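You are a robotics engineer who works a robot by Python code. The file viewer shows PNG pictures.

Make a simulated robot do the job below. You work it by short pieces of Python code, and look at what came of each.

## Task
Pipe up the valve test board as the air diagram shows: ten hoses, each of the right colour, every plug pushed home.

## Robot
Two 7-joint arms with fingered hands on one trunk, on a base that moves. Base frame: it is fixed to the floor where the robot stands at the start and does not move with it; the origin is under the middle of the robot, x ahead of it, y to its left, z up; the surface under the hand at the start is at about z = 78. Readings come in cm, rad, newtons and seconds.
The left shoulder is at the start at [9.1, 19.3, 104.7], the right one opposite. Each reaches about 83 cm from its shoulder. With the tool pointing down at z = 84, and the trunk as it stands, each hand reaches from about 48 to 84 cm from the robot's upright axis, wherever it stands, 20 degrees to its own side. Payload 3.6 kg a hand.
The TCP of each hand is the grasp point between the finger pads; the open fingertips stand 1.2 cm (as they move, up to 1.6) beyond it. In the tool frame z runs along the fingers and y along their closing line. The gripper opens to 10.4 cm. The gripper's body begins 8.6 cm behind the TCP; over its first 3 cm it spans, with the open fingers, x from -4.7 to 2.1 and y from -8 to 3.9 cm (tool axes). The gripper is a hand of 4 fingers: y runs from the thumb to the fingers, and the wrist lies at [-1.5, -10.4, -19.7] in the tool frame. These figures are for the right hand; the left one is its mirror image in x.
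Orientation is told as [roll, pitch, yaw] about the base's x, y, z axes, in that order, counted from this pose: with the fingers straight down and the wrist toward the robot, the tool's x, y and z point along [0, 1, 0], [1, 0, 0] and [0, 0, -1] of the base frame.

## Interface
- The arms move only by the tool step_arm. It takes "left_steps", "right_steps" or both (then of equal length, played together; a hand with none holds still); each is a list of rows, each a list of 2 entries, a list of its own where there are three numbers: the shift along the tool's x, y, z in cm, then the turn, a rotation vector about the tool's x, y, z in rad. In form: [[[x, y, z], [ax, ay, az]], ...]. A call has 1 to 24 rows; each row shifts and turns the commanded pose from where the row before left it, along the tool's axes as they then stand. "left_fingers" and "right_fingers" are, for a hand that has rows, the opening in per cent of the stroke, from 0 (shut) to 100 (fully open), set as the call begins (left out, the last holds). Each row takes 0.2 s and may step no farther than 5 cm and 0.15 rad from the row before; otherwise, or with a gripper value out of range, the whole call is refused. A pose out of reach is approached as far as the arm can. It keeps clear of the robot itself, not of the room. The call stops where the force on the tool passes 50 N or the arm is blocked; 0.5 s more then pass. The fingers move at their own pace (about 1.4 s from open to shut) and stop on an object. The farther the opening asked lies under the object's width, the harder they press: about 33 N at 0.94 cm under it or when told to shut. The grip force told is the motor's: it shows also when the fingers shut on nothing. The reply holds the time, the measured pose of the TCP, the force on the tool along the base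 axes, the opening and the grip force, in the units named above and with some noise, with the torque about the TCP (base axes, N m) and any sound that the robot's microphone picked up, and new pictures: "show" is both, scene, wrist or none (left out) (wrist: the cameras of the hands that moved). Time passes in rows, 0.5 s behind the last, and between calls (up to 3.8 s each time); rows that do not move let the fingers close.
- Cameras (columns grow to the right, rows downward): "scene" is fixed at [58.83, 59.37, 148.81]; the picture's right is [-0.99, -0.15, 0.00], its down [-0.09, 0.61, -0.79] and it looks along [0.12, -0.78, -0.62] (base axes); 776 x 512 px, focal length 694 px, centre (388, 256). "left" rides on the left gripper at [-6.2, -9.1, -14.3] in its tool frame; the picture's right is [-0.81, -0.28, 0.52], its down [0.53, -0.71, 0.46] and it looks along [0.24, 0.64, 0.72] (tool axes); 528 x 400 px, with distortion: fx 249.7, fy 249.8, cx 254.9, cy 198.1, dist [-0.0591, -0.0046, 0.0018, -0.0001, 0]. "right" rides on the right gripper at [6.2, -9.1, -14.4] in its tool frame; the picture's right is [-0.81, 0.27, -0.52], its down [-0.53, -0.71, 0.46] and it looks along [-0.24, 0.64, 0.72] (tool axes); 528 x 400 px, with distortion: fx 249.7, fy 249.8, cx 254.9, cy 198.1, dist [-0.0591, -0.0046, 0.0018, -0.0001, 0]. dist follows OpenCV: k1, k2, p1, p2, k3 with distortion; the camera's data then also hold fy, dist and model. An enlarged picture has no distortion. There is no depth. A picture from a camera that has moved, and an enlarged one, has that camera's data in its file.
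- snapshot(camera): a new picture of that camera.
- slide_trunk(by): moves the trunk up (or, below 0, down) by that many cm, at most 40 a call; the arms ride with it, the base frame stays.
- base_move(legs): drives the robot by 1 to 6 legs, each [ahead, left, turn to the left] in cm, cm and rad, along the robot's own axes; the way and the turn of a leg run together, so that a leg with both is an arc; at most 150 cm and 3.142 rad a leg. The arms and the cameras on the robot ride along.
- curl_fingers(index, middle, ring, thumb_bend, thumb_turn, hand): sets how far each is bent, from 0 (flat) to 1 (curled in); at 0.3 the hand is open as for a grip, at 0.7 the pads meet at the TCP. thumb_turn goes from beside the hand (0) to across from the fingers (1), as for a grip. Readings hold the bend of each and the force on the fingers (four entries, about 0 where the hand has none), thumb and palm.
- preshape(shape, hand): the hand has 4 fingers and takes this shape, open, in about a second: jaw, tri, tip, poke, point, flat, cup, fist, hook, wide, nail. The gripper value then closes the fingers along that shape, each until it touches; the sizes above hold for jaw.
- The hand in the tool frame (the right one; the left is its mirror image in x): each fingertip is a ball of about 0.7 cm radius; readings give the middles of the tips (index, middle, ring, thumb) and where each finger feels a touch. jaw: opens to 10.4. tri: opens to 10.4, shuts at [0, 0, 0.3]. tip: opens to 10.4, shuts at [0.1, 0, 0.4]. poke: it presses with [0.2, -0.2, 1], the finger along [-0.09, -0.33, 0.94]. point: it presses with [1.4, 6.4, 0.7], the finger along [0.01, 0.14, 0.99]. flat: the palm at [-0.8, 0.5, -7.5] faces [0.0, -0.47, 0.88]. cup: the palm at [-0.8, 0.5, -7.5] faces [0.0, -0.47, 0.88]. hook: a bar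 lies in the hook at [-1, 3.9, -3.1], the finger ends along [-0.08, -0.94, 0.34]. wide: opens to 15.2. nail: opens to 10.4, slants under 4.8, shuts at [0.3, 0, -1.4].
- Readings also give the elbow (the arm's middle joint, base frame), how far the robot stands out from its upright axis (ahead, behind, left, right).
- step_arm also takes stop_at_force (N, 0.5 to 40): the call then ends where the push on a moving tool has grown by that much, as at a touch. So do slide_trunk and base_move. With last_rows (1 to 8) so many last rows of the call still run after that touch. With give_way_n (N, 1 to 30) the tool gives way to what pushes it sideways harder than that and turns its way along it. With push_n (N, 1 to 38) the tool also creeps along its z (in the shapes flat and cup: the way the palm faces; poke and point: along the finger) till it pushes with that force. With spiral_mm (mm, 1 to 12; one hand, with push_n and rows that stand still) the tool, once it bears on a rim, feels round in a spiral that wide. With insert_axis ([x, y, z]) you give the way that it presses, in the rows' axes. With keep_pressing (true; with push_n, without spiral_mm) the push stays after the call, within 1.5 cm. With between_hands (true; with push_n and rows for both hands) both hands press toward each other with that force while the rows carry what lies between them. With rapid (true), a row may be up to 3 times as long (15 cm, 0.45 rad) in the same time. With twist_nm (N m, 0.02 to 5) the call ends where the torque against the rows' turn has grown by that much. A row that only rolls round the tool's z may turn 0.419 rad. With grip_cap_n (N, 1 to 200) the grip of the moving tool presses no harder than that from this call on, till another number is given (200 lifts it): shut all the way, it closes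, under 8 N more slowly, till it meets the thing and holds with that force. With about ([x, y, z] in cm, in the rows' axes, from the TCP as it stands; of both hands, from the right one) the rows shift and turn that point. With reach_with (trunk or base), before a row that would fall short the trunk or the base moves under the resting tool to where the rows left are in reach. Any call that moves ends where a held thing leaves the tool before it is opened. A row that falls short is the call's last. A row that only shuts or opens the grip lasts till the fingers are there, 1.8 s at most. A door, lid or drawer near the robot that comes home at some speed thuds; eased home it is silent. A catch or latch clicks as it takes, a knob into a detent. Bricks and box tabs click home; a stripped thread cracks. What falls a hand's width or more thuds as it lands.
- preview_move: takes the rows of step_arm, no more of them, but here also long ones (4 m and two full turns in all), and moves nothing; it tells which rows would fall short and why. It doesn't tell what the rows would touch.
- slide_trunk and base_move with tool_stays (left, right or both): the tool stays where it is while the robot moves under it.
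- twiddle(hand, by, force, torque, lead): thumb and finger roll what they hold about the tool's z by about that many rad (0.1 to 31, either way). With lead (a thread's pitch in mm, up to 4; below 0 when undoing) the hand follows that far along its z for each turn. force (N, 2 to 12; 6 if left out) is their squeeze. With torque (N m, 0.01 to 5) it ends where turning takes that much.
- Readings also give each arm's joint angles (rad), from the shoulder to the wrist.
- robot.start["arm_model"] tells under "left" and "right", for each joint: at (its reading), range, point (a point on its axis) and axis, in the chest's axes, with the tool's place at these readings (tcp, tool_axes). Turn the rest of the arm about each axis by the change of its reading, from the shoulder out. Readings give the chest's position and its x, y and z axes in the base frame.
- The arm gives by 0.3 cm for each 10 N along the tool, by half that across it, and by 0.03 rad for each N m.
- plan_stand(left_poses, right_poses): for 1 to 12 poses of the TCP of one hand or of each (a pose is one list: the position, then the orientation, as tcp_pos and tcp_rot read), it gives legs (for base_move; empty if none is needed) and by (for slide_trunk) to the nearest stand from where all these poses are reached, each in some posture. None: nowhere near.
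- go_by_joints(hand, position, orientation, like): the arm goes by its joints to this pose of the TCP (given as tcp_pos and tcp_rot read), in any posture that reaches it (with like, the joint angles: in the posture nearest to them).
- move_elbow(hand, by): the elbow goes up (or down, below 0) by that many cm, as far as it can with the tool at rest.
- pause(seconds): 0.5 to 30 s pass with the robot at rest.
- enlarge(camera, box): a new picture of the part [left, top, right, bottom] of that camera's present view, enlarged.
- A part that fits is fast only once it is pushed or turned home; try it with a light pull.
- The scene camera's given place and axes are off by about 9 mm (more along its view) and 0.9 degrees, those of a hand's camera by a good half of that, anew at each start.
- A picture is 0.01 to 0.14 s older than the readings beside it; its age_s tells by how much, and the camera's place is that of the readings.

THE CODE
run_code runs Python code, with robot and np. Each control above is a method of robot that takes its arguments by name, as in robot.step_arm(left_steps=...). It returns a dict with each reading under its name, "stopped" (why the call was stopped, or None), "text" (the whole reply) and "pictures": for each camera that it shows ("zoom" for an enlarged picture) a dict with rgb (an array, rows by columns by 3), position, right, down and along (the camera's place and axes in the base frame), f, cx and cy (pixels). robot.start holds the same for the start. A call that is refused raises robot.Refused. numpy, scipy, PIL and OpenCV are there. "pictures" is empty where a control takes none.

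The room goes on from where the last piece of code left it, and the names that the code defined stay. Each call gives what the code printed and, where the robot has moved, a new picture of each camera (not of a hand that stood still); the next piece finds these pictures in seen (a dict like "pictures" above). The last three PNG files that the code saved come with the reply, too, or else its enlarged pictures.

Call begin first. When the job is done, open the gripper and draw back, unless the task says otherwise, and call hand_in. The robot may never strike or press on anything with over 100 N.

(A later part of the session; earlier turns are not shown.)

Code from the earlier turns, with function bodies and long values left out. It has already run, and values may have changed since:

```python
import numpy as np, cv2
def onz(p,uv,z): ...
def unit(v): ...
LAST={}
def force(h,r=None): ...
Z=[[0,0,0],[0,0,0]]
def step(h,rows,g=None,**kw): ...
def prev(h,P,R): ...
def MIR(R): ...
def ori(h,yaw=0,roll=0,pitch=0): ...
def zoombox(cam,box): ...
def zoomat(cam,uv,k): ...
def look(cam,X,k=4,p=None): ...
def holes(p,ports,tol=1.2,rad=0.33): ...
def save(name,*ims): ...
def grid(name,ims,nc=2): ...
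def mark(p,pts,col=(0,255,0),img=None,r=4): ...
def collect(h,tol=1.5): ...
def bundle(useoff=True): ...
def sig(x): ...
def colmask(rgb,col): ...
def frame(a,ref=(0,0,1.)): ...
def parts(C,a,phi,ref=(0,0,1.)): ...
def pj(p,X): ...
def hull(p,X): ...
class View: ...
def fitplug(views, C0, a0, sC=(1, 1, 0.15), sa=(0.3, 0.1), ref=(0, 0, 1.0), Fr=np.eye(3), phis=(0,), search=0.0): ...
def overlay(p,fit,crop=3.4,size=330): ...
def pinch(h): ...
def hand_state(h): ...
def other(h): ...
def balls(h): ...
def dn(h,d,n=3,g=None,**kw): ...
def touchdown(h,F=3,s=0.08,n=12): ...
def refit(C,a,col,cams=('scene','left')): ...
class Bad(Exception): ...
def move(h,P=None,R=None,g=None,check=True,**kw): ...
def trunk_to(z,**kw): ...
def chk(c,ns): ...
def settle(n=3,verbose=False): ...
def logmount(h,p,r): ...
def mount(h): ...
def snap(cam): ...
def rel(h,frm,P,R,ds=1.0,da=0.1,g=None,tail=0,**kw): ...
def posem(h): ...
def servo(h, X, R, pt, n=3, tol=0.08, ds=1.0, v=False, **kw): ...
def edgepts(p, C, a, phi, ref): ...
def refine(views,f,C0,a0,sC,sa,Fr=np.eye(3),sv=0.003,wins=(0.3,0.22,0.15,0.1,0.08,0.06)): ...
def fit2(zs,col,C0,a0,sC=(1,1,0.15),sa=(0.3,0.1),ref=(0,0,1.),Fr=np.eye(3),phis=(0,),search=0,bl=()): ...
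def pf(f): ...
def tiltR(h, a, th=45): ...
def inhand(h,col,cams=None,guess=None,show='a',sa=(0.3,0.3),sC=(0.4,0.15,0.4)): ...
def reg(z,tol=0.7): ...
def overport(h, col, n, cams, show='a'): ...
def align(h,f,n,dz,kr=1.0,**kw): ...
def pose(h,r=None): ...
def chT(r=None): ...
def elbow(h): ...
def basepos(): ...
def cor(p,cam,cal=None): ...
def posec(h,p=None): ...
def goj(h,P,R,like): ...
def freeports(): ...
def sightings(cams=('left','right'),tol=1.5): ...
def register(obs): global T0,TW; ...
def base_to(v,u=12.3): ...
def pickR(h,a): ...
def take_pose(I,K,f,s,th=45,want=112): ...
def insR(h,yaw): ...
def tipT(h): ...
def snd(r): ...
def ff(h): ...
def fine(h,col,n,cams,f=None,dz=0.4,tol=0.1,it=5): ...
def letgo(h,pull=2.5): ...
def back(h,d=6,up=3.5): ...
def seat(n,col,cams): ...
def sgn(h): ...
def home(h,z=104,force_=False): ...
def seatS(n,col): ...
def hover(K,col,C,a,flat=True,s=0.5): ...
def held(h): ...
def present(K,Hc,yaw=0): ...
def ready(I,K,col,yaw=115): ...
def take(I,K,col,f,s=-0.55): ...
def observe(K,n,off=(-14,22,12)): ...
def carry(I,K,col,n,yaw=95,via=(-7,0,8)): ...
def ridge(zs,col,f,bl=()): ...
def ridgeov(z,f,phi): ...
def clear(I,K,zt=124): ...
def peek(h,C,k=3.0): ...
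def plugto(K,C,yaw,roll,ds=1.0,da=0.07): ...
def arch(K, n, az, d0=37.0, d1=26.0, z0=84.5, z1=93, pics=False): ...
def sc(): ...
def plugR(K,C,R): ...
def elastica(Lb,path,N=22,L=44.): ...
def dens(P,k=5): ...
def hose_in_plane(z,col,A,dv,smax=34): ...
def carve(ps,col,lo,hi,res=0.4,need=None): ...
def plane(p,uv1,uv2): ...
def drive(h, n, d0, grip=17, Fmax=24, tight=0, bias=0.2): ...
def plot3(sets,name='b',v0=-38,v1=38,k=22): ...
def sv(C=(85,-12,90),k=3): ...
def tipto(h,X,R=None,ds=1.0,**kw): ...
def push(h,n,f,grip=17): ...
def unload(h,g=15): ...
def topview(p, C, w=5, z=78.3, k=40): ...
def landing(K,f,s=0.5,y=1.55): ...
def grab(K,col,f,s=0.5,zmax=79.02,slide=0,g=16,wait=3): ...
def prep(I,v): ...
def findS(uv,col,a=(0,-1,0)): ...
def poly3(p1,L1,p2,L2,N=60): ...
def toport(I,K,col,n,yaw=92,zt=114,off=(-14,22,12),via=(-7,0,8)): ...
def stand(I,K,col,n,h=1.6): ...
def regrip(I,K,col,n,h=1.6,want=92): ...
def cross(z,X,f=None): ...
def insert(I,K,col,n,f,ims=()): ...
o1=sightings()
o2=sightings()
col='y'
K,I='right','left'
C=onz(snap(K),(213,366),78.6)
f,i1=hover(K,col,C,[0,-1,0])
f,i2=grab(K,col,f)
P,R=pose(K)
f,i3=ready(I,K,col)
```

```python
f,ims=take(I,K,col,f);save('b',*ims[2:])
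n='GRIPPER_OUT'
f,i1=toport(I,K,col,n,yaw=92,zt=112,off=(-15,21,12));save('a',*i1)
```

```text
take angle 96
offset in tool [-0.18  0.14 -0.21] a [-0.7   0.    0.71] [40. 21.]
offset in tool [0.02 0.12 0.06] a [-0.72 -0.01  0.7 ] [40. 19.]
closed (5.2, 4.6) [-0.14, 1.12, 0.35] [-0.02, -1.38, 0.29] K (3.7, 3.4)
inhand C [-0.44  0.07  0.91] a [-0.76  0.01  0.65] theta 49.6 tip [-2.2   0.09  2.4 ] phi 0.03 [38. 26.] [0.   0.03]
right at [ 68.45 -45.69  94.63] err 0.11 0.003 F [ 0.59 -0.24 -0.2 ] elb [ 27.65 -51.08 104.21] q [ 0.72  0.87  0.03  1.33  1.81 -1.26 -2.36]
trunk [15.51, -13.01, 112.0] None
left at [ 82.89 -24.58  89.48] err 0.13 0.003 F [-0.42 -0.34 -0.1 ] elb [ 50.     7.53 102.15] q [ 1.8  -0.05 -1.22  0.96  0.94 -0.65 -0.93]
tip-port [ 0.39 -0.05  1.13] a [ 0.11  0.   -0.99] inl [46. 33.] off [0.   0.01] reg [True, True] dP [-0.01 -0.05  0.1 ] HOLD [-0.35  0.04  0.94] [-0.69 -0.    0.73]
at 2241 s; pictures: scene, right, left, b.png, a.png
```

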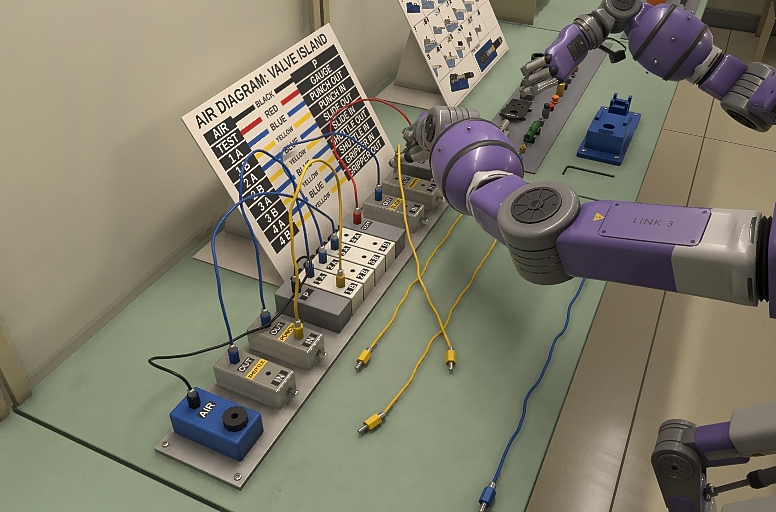

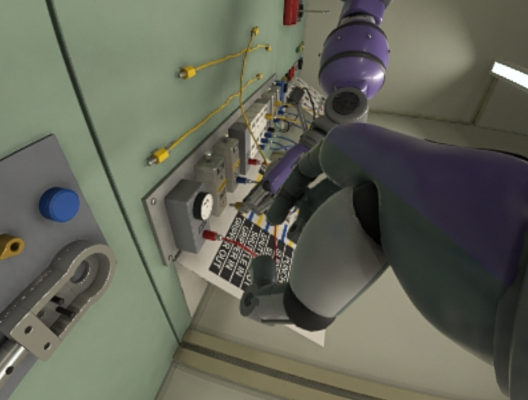

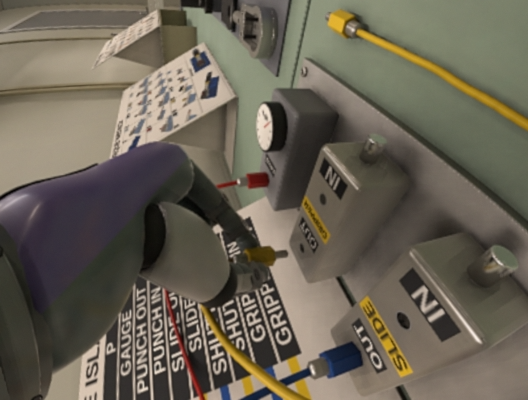

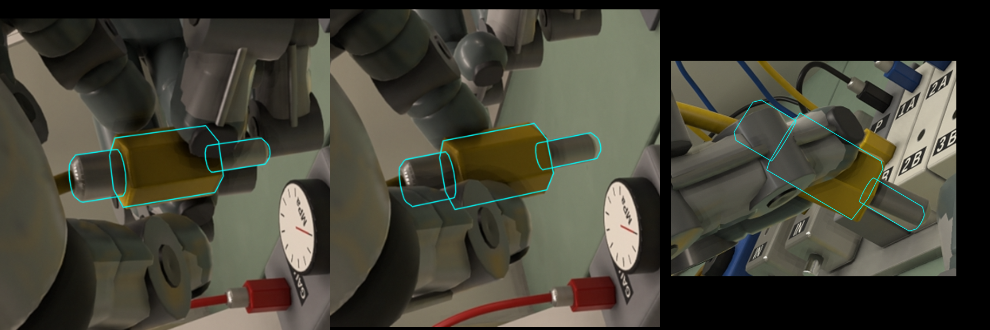

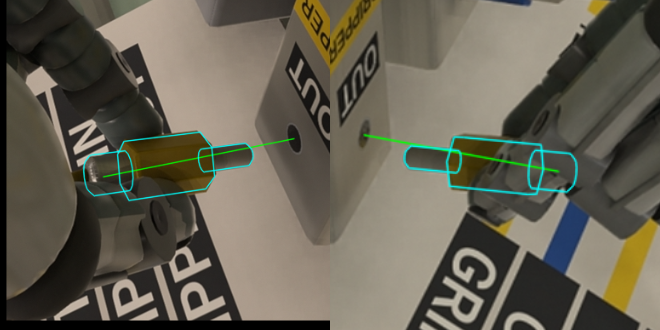

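```python
ims=insert(I,K,col,n,f,i1);save('a',*ims,seatS(n,col))
```

```text
tip-port [0.08 0.16 0.74] a [ 0.01 -0.   -1.  ] inl [42. 30.] off [0.   0.02] reg [True, True] dP [ 0.06 -0.05  0.2 ] HOLD [-0.38  0.    0.89] [-0.68  0.01  0.74]
tip-port [-0.06  0.08  0.33] a [ 0.02  0.01 -1.  ] inl [38. 31.] off [0.   0.03] reg [True, True] dP [-0.   -0.04  0.08] HOLD [-0.39  0.02  0.9 ] [-0.67 -0.    0.74]
tip-port [-0.04  0.04  0.34] a [ 0.02  0.03 -1.  ] inl [40. 31.] off [0.   0.06] reg [True, True] dP [-0.02 -0.11  0.17] HOLD [-0.43  0.06  0.95] [-0.67 -0.03  0.74]
enter -0.19:-0.2(-0,-0) 0.03:-0.3(0,0) 0.10:-0.1(-1,-0) 0.27:-0.1(-0,-0) 0.43:0.5(0,0)
drive 0.44:1.2(-0,-0) 0.53:2.8(0,-0) 0.72:3.4(1,-0) 0.92:4.0(-0,-1) 0.92:3.2(0,-0) 0.93:5.1(-0,0) 0.98:8.6(-3,1) 1.00:7.9(-1,0) 0.97:8.7(-0,1) 1.16:9.8(-0,2) 1.24:11.7(0,0) 1.24:12.3(-0,0) 1.38:8.9(-1,1)* 1.36:9.7(-1,2) 1.51:11.0(-2,2) 1.62:13.2(-0,2) 1.60:14.5(1,2) 1.59:17.4(0,2) snap 1 [-0.2, 1.11, 0.45] [-0.2, -1.11, 0.2]
seat GRIPPER_OUT hex centre over the port [0.01 0.02 1.02] [34. 47.]
seat (scene) GRIPPER_OUT [-0.01 -0.    0.95] [45.]
at 2268 s; pictures: scene, left, a.png
```

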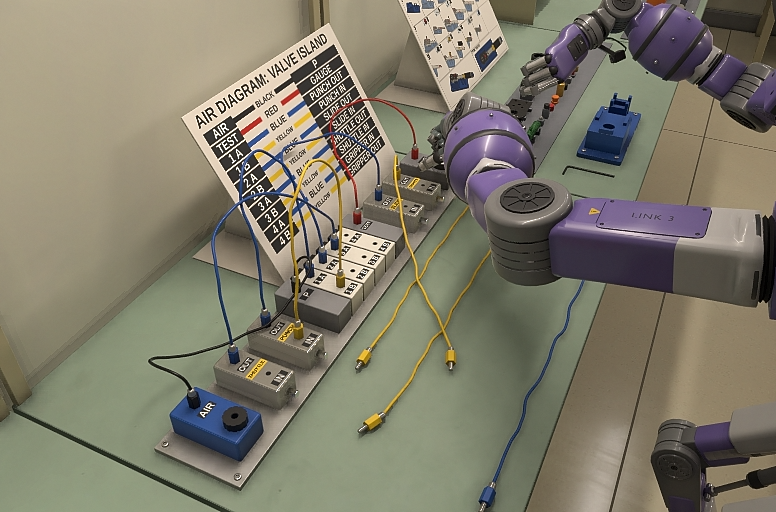

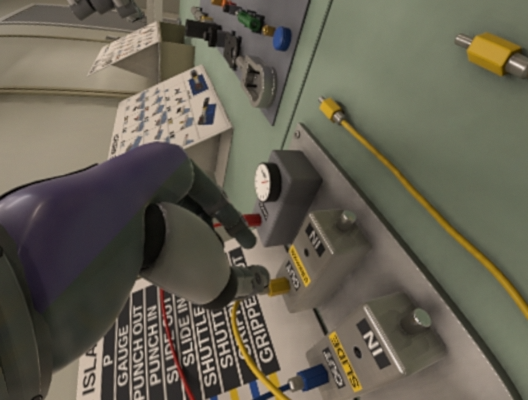

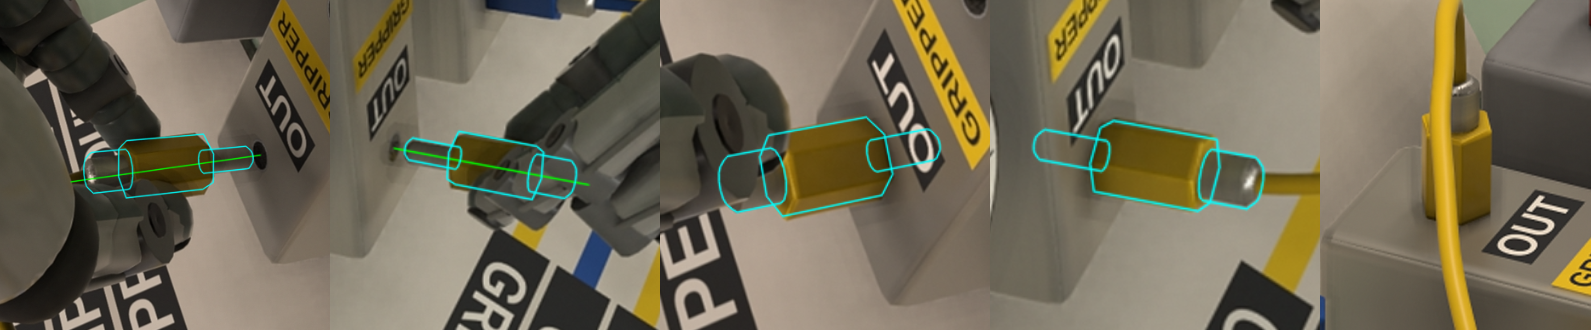

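```python
col='b'
g,im=findS((487,497),col,(0,1,0))
clear(I,K,125)
K,I='left','right'
prep(I,10)
f,i1=hover(K,col,g['C'],g['a']);save('a',im,*i1,landing(K,f))
```

```text
scene C [47.64 27.65 78.6 ] a [ 0.01  1.   -0.  ] phi -0.03 inl [44.] off [0.]
left at [ 70.22 -24.69  97.26] err 0.67 0.003 F [-0.23 -0.28  0.1 ] elb [ 51.07  13.78 109.08] q [ 2.05  0.15 -1.42  1.6   0.92 -0.93 -0.29]
left at [ 61.76 -24.33 101.68] err 0.55 0.010 F [-0.12  0.38  0.8 ] elb [ 51.34   9.73 112.23] q [ 2.15  0.02 -1.27  1.67  1.02 -1.46  0.43]
trunk [12.29, -12.03, 125.06] None
left at [47.9  29.72 80.57] err 0.34 0.005 F [-0.07 -0.12  0.2 ] elb [ 19.29  42.14 119.88] q [ 0.66  1.49 -1.15  2.    0.18 -0.5   1.36]
plug C [47.62 27.58 78.6 ] a [0.01 1.   0.  ] phi 0.10 inl [50.] off [0.]
at 2294 s; pictures: scene, right, left, a.png
```

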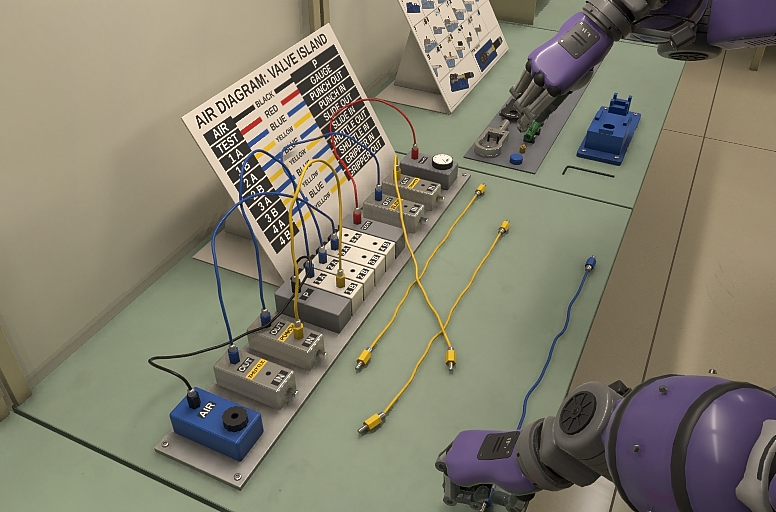

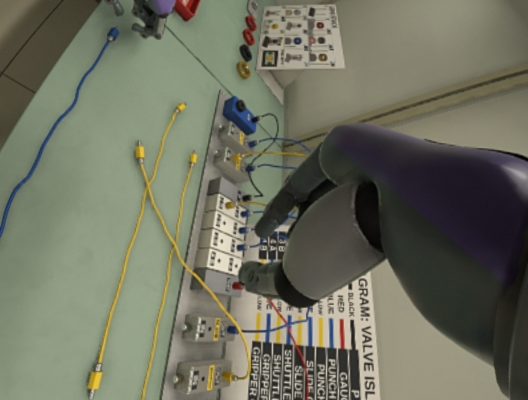

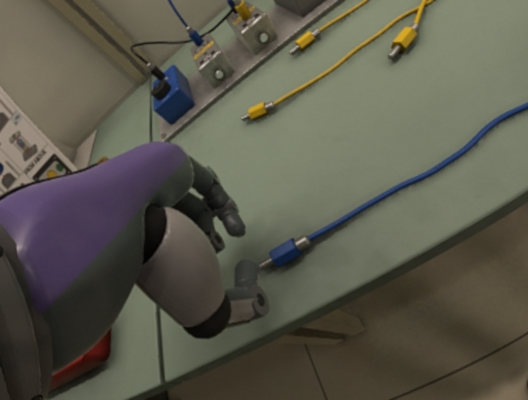

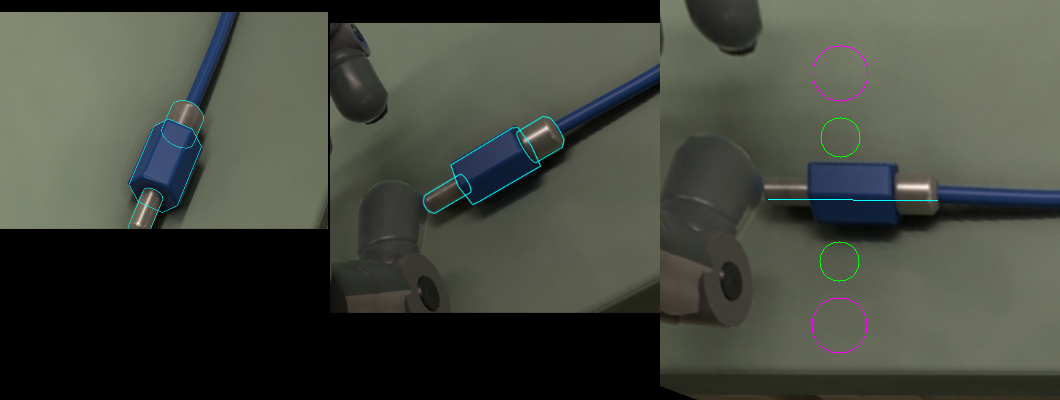

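```python
f,i2=grab(K,col,f)
P,R=pose(K);move(K,P+[9,2,2],R,ds=0.8,quiet=True);held(K)
present(K,(59,13,93))
f,i3=ready(I,K,col)
save('a',*i2,*i3)
```

```text
down [ 0.04 -0.01  0.21] closed [-0.06  0.03  0.15] z 78.76 (6.1, 3.8) None
held (4.1, 3.6) [-0.42, 1.2, -1.36] [-0.26, -1.42, -1.48]
inhand C [-0.83 -0.05 -1.3 ] a [1.   0.05 0.01] theta -89.7 tip [ 1.47  0.08 -1.28] phi 0.49 [45.] [0.]
left at [59.21 11.66 92.19] err 0.17 0.003 F [ 0.49  0.46 -0.2 ] elb [21.71 30.73 99.84] q [ 0.43  0.68 -0.26  1.36  2.48 -0.9  -0.32]
right at [ 55.52  11.09 100.4 ] err 0.21 0.003 F [ 0.8  -0.91 -0.1 ] elb [ 44.11 -31.93 108.6 ] q [ 1.36  0.25 -1.27  1.9   0.82 -0.92 -0.72]
inhand C [-0.83 -0.02 -1.09] a [ 1.    0.   -0.08] theta -94.6 tip [ 1.46 -0.01 -1.27] phi 0.38 [45. 49.] [0.   0.07]
at 2324 s; pictures: scene, right, left, a.png
```

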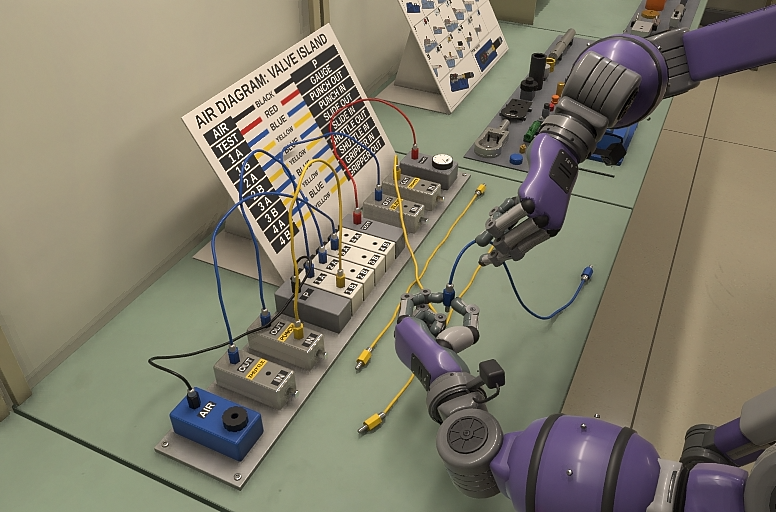

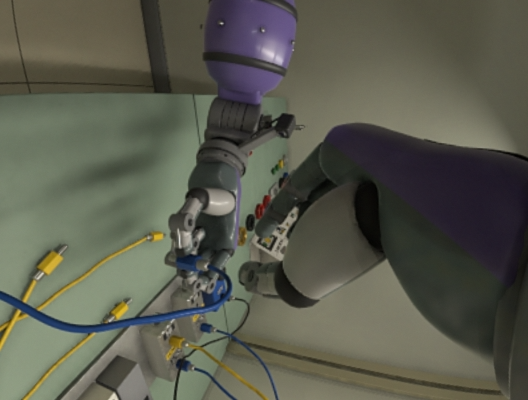

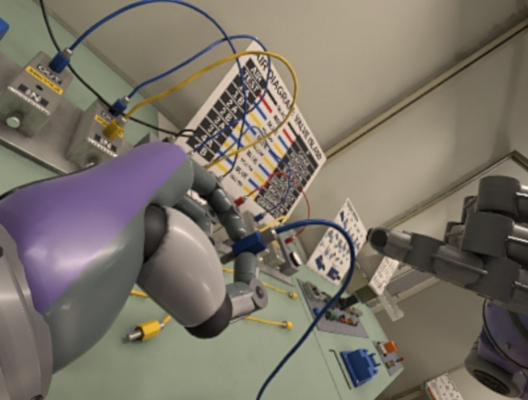

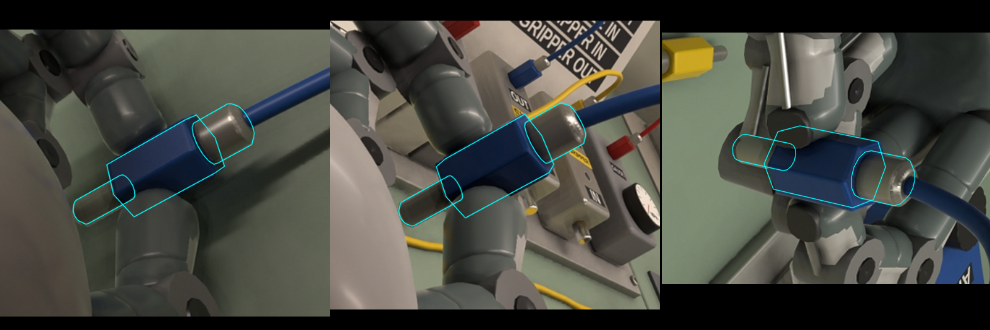

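```python
f,ims=take(I,K,col,f);save('b',*ims[2:])
n='4A'
PK,RK=pose(K);move(K,PK-5*RK[:,2],RK,quiet=True)
move(I,[68,6,96],insR(I,92),ds=1.5,quiet=True);held(I)
move(I,[73,-4,95],insR(I,88),ds=1.5,quiet=True);held(I)
observe(K,n,(-17,22,12))
trunk_to(114,tool_stays='both');held(I)
f,i1=carry(I,K,col,n,85);save('a',*i1)
```

```text
take angle 98
offset in tool [-0.14  0.04 -0.04] a [0.72 0.01 0.7 ] [46. 16.]
offset in tool [ 0.04 -0.02 -0.06] a [ 0.71 -0.01  0.71] [42. 19.]
closed (4.0, 4.0) [0.12, 1.1, 0.37] [0.02, -1.29, 0.31] K (3.6, 3.5)
inhand C [ 0.55 -0.03  0.71] a [ 0.71 -0.03  0.7 ] theta 45.2 tip [ 2.19 -0.09  2.33] phi -0.17 [35. 22.] [0.   0.04]
left at [66.71 16.64 94.53] err 0.31 0.008 F [0.3 0.4 0.7] elb [ 25.33  35.41 105.49] q [ 0.64  0.89 -0.31  1.7   1.71 -0.84 -2.07]
trunk [15.22, -12.9, 113.88] None
right at [83.2  -5.25 89.15] err 0.21 0.006 F [-0.3 -0.4 -0.5] elb [ 48.06 -34.29 100.17] q [ 1.64  0.32 -1.06  1.29  0.96 -0.76 -0.91]
tip-port [ 0.51 -0.07  1.08] a [ 0.07 -0.01 -1.  ] inl [47. 31.] off [0.   0.05] reg [True, True] dP [-0.01 -0.07 -0.16] HOLD [0.46 0.02 0.67] [ 0.66 -0.04  0.75]
at 2356 s; pictures: scene, right, left, b.png, a.png
```

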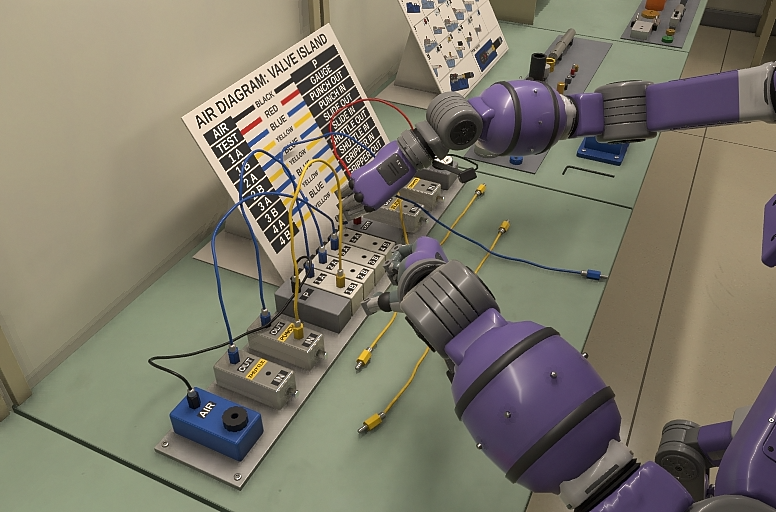

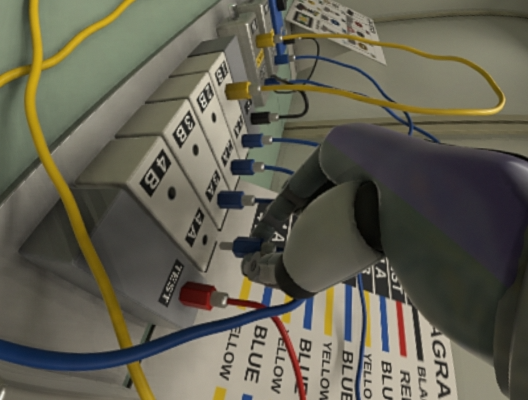

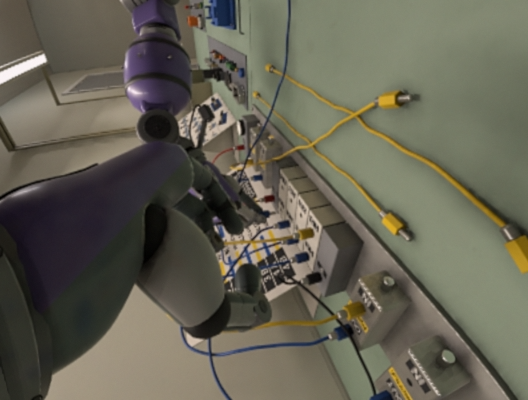

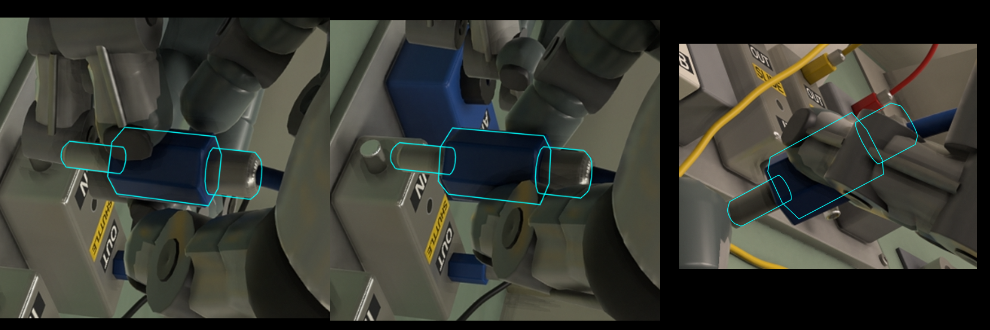

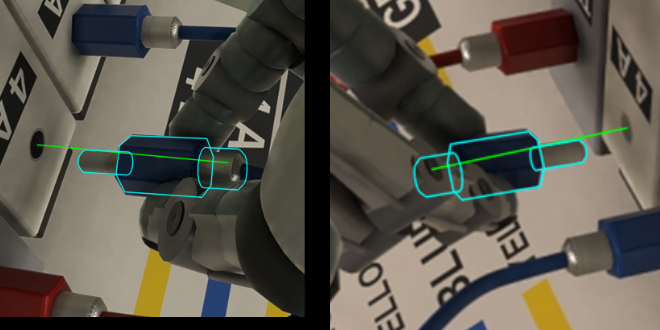

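```python
ims=insert(I,K,col,n,f,i1);save('a',*ims,seatS(n,col))
g,im=findS((595,274),col,(-1,-0.2,0));save('b',im)
```

```text
tip-port [0.05 0.09 0.68] a [ 0.04  0.02 -1.  ] inl [44. 38.] off [0.   0.01] reg [True, True] dP [ 0.06 -0.13 -0.11] HOLD [0.44 0.06 0.74] [ 0.63 -0.02  0.78]
tip-port [-0.05 -0.    0.62] a [ 0.  0. -1.] inl [42. 37.] off [0.   0.02] reg [True, True] dP [ 0.02 -0.01  0.02] HOLD [0.45 0.04 0.71] [ 0.63 -0.01  0.78]
enter -0.54:-0.5(-0,-0) -0.61:-0.2(-0,-0) -0.29:-0.1(0,-0) -0.21:-0.0(-0,0) 0.03:-0.7(0,-0) 0.12:0.8(0,0) 0.28:2.1(1,1) 0.39:3.1(0,0) 0.66:3.8(-0,0)
drive 0.65:3.4(1,0) 0.74:4.7(-0,1) 0.79:6.0(0,1) 0.84:7.2(-0,1) 0.88:8.5(0,1) 0.90:10.5(-0,0) 0.91:9.9(-1,1) 0.93:11.4(-1,1) 0.95:12.5(-0,2) 1.01:14.0(-1,2) 1.02:14.2(-0,3) 1.47:14.0(-1,3)* 1.48:13.5(-0,3) 1.52:15.5(-1,1) 1.65:14.5(1,3) 1.69:16.7(0,2) snap 1 [0.26, 1.14, 0.42] [-0.47, -0.94, 0.17]
seat 4A hex centre over the port [-0.    0.01  1.  ] [35. 47.]
seat (scene) 4A [-0.01 -0.01  1.  ] [41.]
scene C [ 45.34 -17.76  78.6 ] a [-0.99 -0.16 -0.  ] phi -0.03 inl [47.] off [0.]
at 2383 s; pictures: scene, right, a.png, b.png
```

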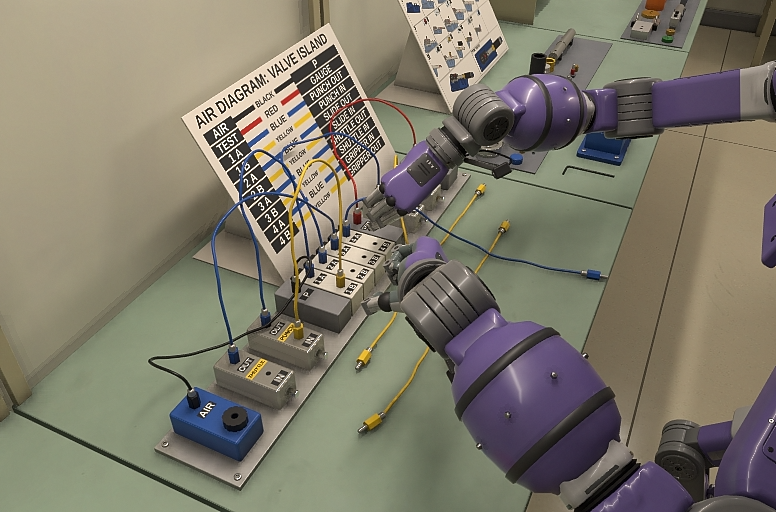

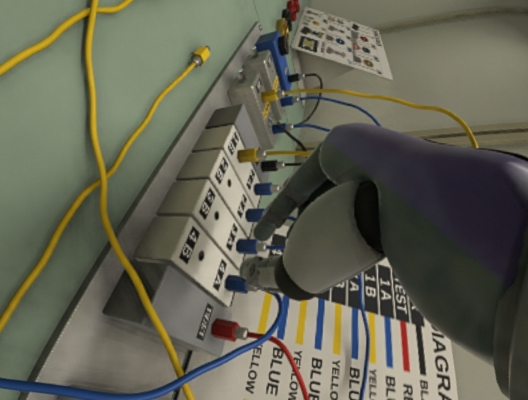

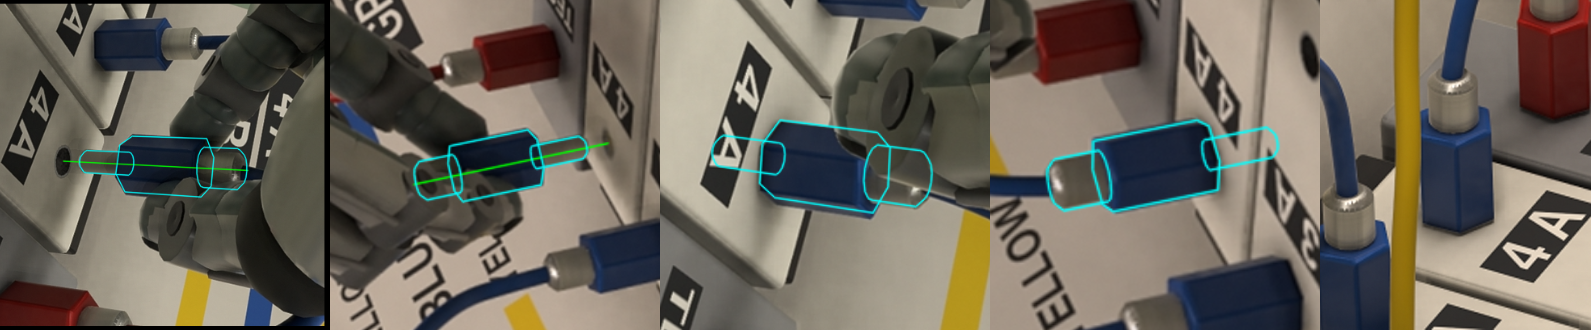

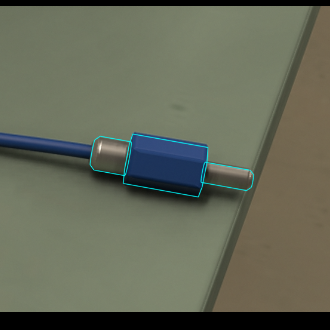

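```python
P,R=pose(I);move(I,P+[-7,2,9],None,ds=2,quiet=True)
move(K,[60,14,101],ori(K,35,0,-10),quiet=True)
move(I,[62,-22,100],ori(I,70,-15,0),quiet=True)
trunk_to(123,tool_stays='both')
ps=[look('scene',[64,-14,82],2.4),snap(I),snap(K)]
pts=carve(ps,'b',(44,-24,78),(80,-4,92),0.25)
for u in range(46,80,3):
    m=np.abs(pts[:,0]-u)<0.4
    if m.any(): print(u,pts[m].mean(0),m.sum(),np.ptp(pts[m],axis=0))
save('a',*ps)
```

```text
right at [ 61.44 -21.97  99.85] err 0.58 0.008 F [0.  0.  0.3] elb [ 39.19 -50.87 104.8 ] q [ 1.61  0.94 -0.71  2.1   1.43 -1.4  -0.29]
trunk [13.01, -12.28, 123.23] None
at 2392 s; pictures: scene, right, left, a.png
```

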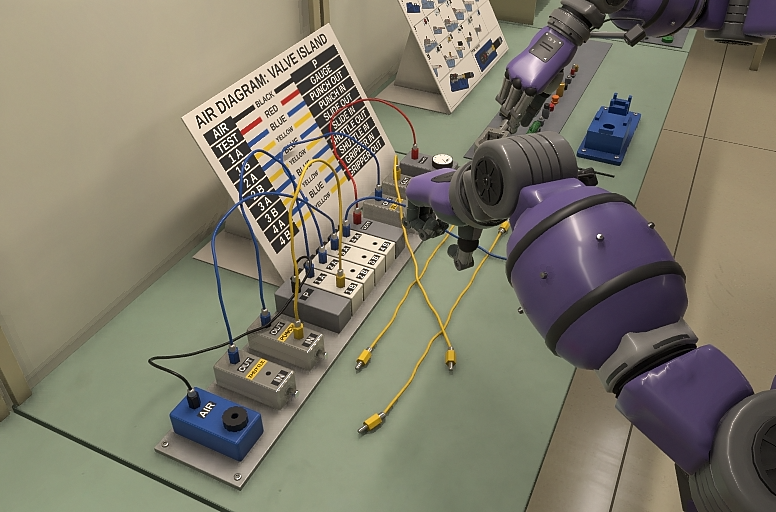

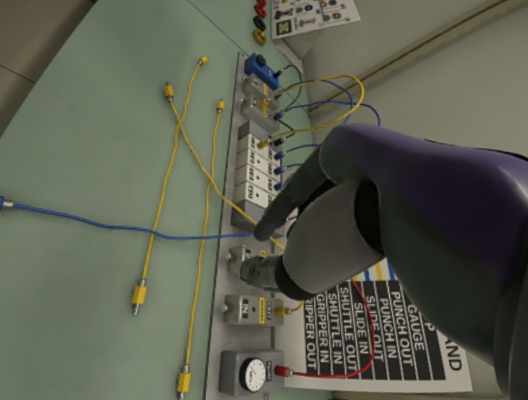

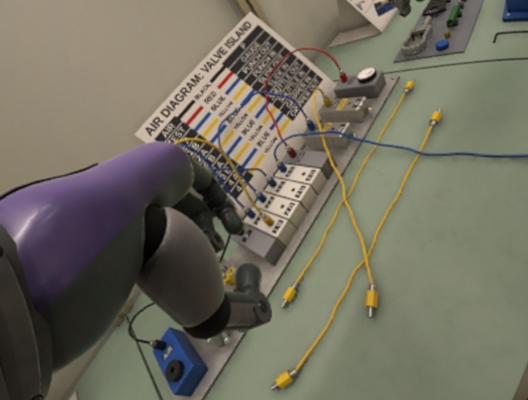

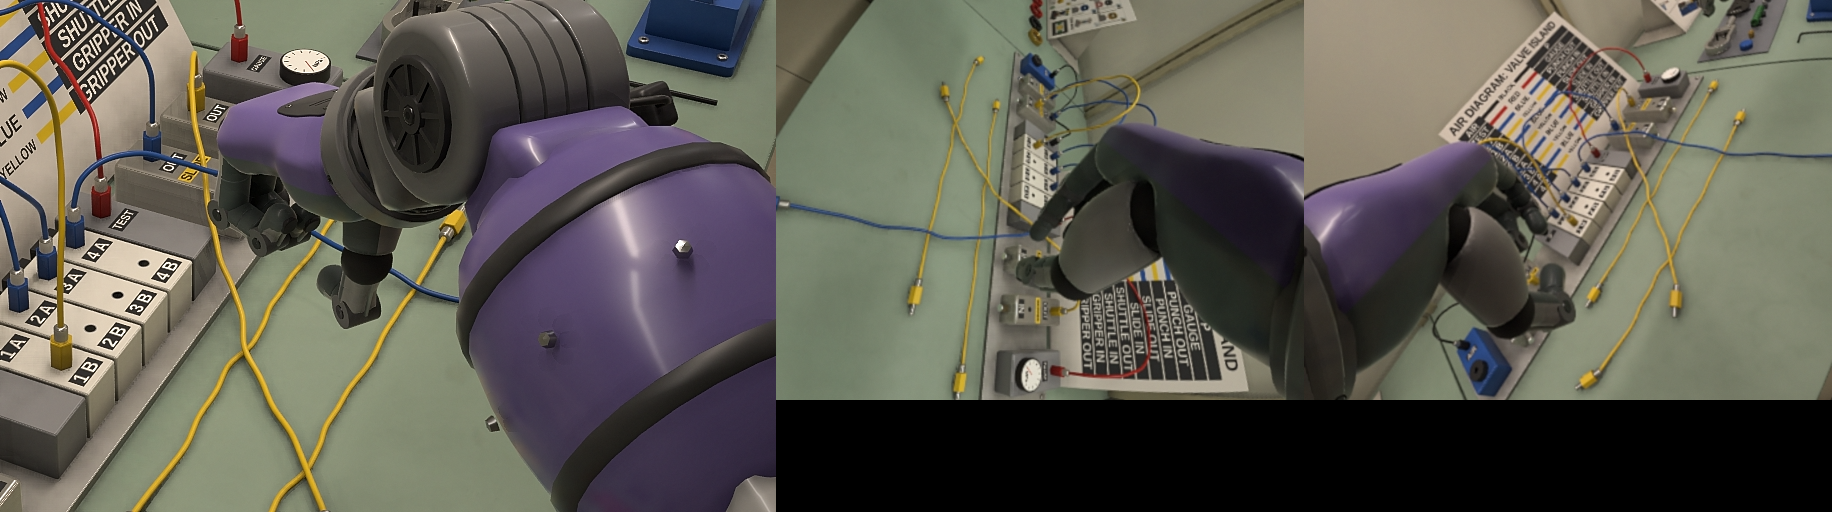

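```python
pts=carve(ps[1:],'b',(44,-24,78),(78,-4,92),0.25)
for u in range(48,78,2):
    m=np.abs(pts[:,0]-u)<0.3
    if m.any(): print(u,pts[m].mean(0),m.sum(),np.ptp(pts[m],axis=0))
save('a',ps[1]['rgb'][:10,:10])
```

```text
50 [ 50.02 -16.98  78.38] 32 [0.5 0.5 1. ]
72 [ 72.01 -14.65  82.52] 31 [0.5 0.5 2. ]
74 [73.97 -9.44 89.93] 67 [0.5  8.   8.75]
76 [ 75.75 -13.88  84.62] 2 [0.   0.25 0.25]
at 2392 s; pictures: a.png
```

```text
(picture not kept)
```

```python
pts=poly3(ps[1],[(40,210),(60,215),(100,225),(150,231),(175,238),(215,237),(250,235)],ps[2],[(528,156),(470,155),(440,155),(415,151),(395,145),(370,142),(345,136),(335,134)],40)
print(pts[::3]);save('a',mark(ps[1],pts[::3]),mark(ps[2],pts[::3]))
```

```text
[[ 49.18 -17.03  78.59]
 [ 50.28 -16.94  78.45]
 [ 51.92 -16.84  78.32]
 [ 53.34 -16.79  78.24]
 [ 55.15 -16.7   78.11]
 [ 57.03 -16.49  78.07]
 [ 58.99 -16.19  78.12]
 [ 61.01 -15.98  78.52]
 [ 63.15 -15.93  78.93]
 [ 65.37 -16.11  79.53]
 [ 67.09 -15.8   80.35]
 [ 69.35 -15.32  81.14]
 [ 71.57 -14.87  82.22]
 [ 73.8  -14.4   83.47]]
at 2392 s; pictures: a.png
```

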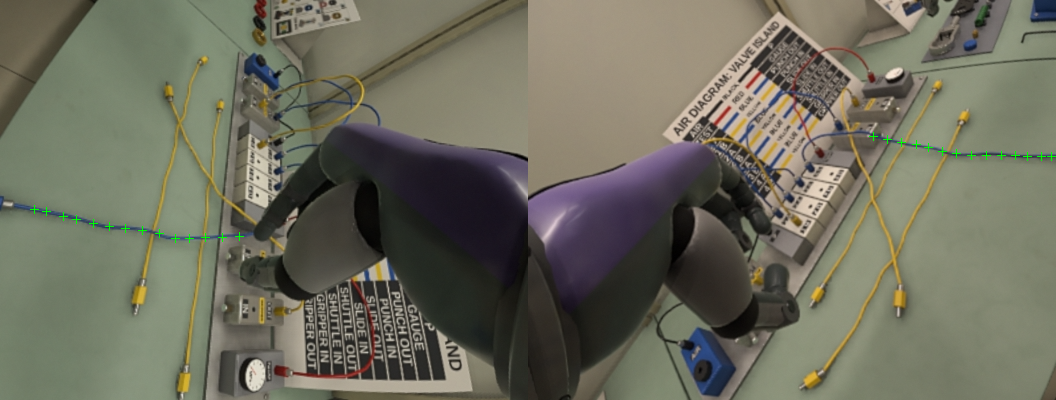

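```python
h='right';H=np.array([68,-15.6,80.7]);R=ori(h,98,-22,0)
move('left',[56,30,104],ori('left',35,0,-10),quiet=True)
move(h,H-6*R[:,2],R,g=22,quiet=True)
move(h,H+1.2*R[:,2],R,ds=1.0,stop_at_force=3,quiet=True);print(LAST['stopped'])
step(h,[Z]*7,g=0,grip_cap_n=3);ims=[look(h,H,3)['rgb']]
for X,y in (([67.5,-15.5,81.5],98),([61,-11,81.5],90),([58,-1,81.5],80)):
    move(h,X,ori(h,y,-15,0),ds=1.0,stop_at_force=2.5,quiet=True);print(LAST['stopped'])
    if LAST['stopped']: break
ims+=[snap(h)['rgb'],look('left',[54,-8,79],2)['rgb']]
save('a',*ims)
```

```text
left at [ 55.89  30.44 104.26] err 0.52 0.003 F [-0.66  0.11 -0.8 ] elb [ 17.55  42.29 128.57] q [ 0.76  1.81 -0.56  1.91  2.26 -0.61 -0.74]
None
None
STOP right stopped in row 8 (right hand): the force on the tool changed by as much as was asked; the commanded pose now lies on the row's line, as far along as the tool got
right at [ 61.79 -11.27  81.58] err 0.84 0.014 F [2.35 0.19 1.  ] elb [ 37.65 -42.32 103.21] q [ 1.14  0.6  -1.07  1.62  1.22 -0.93 -0.92]
stopped in row 8 (right hand): the force on the tool changed by as much as was asked; the commanded pose now lies on the row's line, as far along as the tool got
at 2405 s; pictures: scene, right, left, a.png
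```

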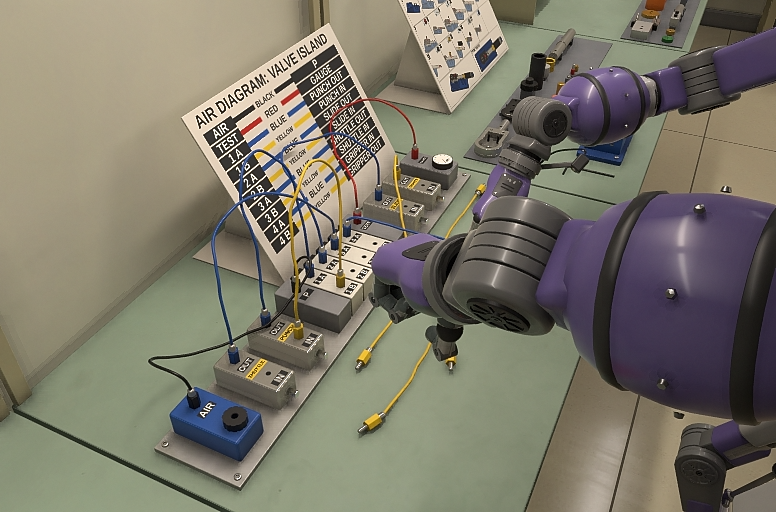

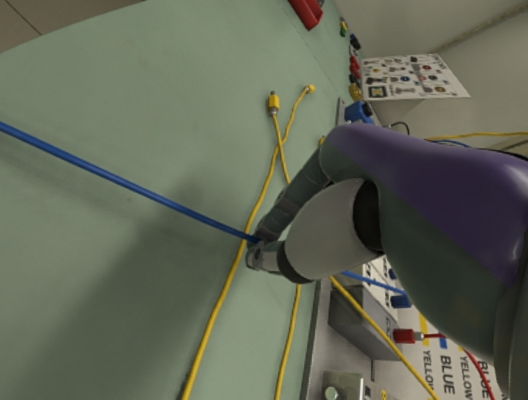

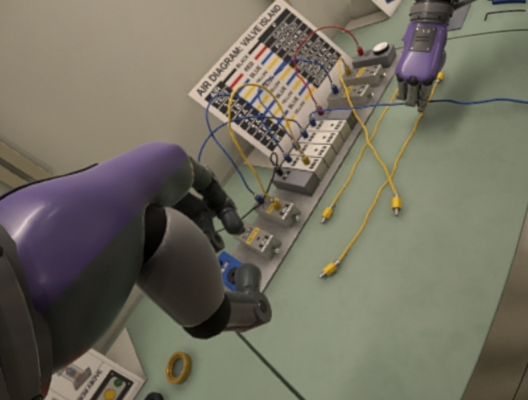

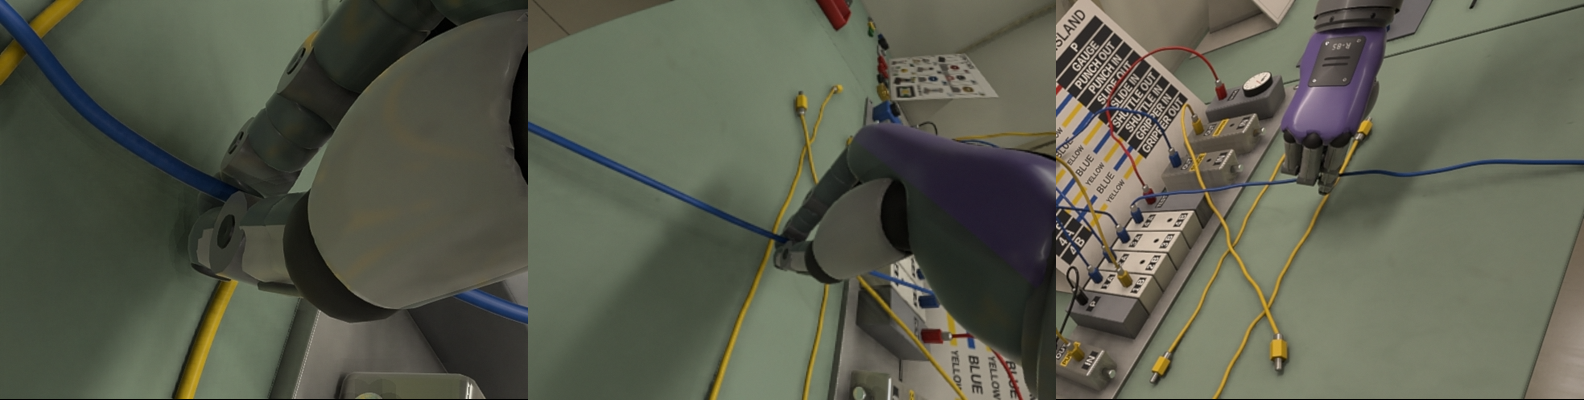

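```python
for X,y in (([66.5,-9,82],90),([69.5,0,82],75),([69,6.5,82],60)):
    move(h,X,ori(h,y,-12,0),ds=1.0,stop_at_force=2.0,quiet=True);print(LAST['stopped'],force(h))
    if LAST['stopped']: break
save('a',snap(h),look('left',[56,-5,79],1.6))
```

```text
None [ 0.   0.  -0.3]
None [-0.18  0.26 -0.1 ]
None [-0.25  0.13  0.  ]
at 2415 s; pictures: scene, right, a.png
```

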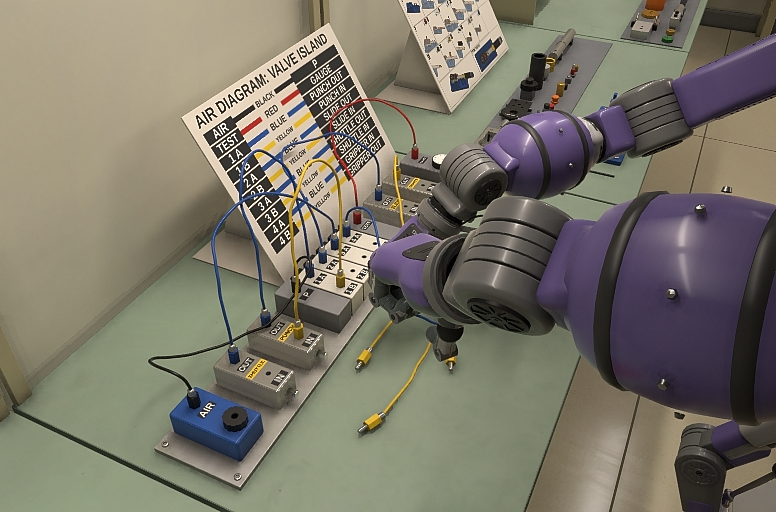

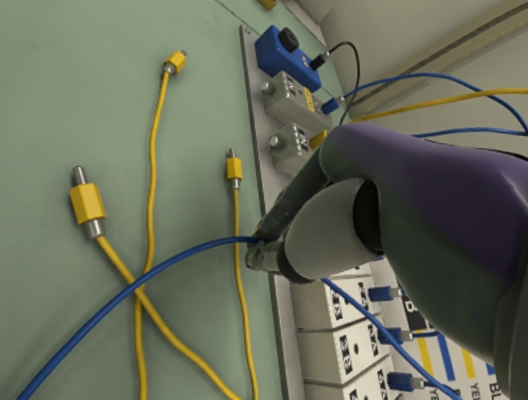

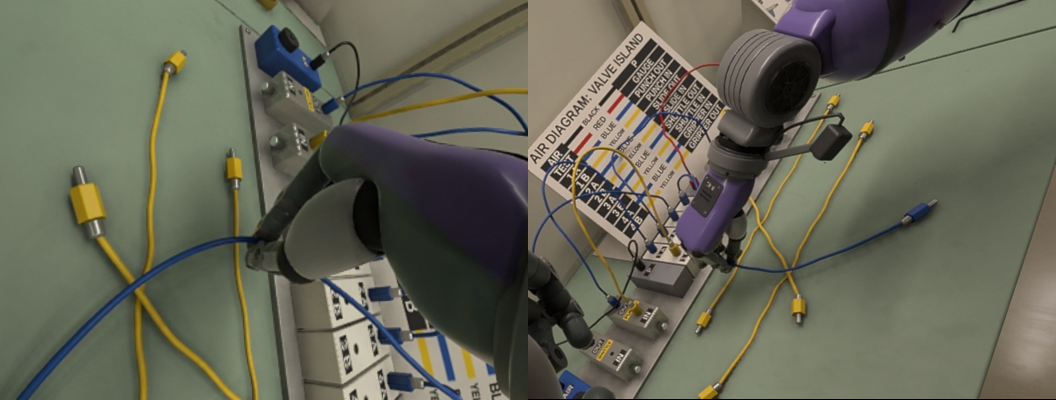

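```python
step(h,[Z]*4,g=22);P,R=pose(h);move(h,P-7*R[:,2]+[-1,0,0],R,ds=1.5,quiet=True)
move(h,[58,-16,96],ori(h,10,0,0),quiet=True)
z=look('left',[53,-11,79],4);g=fit2([z],'b',[53,-11.5,78.6],(-0.5,-0.85,0),sC=(2,2,.03),sa=(.4,.03),search=2.4);print(pf(g))
K,I,col='right','left','b'
f,i1=hover(K,col,g['C'],g['a']);save('a',overlay(z,g),*i1,landing(K,f))
```

```text
C [ 53.  -11.5  78.6] a [-0.51 -0.86  0.  ] phi 0.00 inl [0.] off [0.]
right at [ 52.01 -13.4   80.69] err 0.40 0.010 F [ 0.4 -0.3 -0.4] elb [ 40.94 -38.56 104.48] q [ 1.31  0.47 -1.65  2.02  0.33 -1.83  2.08]
plug C [ 52.58 -11.66  78.6 ] a [-0.54 -0.84 -0.  ] phi 0.00 inl [2.] off [0.]
at 2427 s; pictures: scene, right, a.png
```

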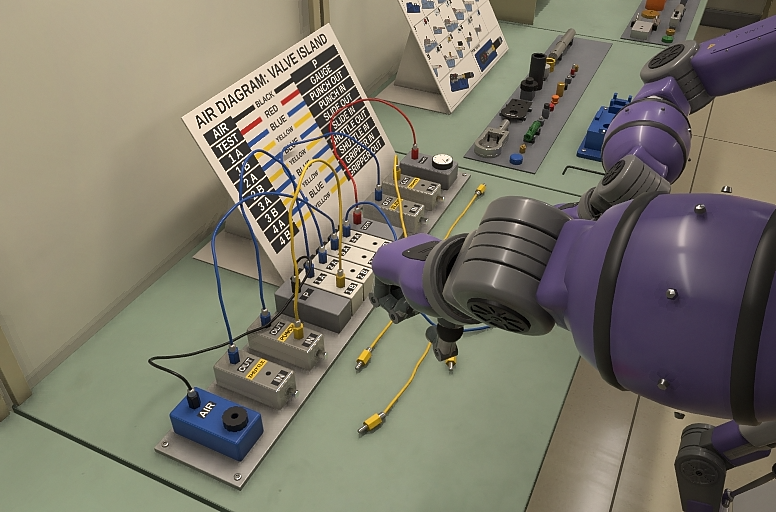

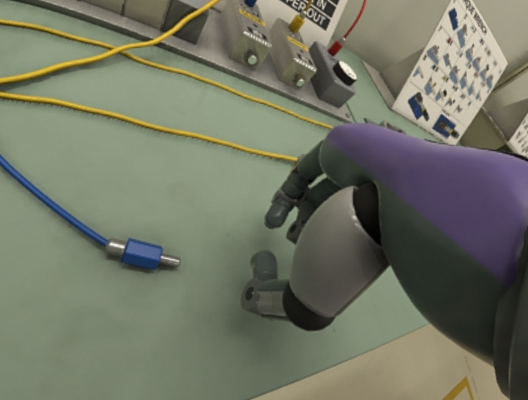

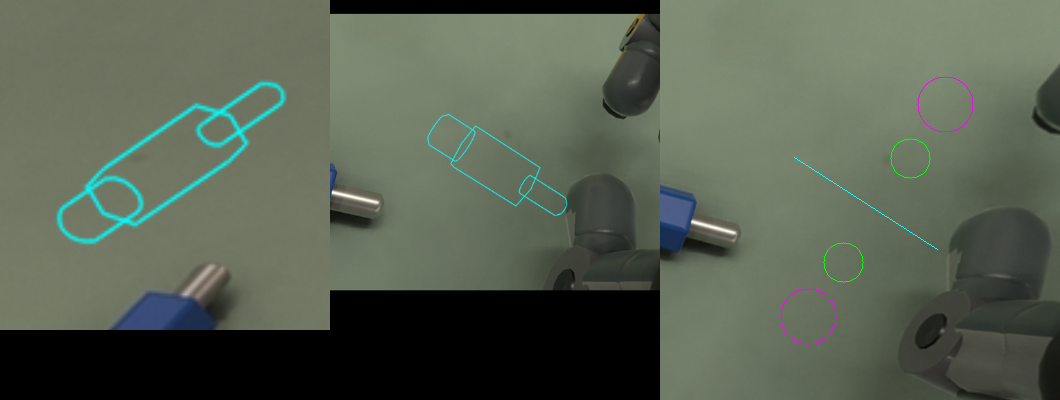

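```python
p=snap(K);C=onz(p,(143,254),78.6);a=unit(onz(p,(176,262),78.6)-onz(p,(110,247),78.6));print(C,a)
P,R=pose(K);move(K,P+[0,0,8],None,quiet=True)
trunk_to(126,tool_stays='both')
prep(I,-12)
f,i1=hover(K,col,C,a);save('a',*i1,landing(K,f))
```

```text
[52.16 -6.32 78.6 ] [-0.25 -0.97  0.  ]
trunk [11.79, -11.91, 126.14] None
right at [51.86 -8.36 80.46] err 0.25 0.005 F [0.15 0.88 0.4 ] elb [ 41.2  -35.44 107.96] q [ 1.28  0.36 -1.78  1.86  0.27 -1.6   1.95]
plug C [52.29 -6.38 78.6 ] a [-0.27 -0.96 -0.  ] phi -0.10 inl [51.] off [0.]
at 2437 s; pictures: scene, right, left, a.png
```

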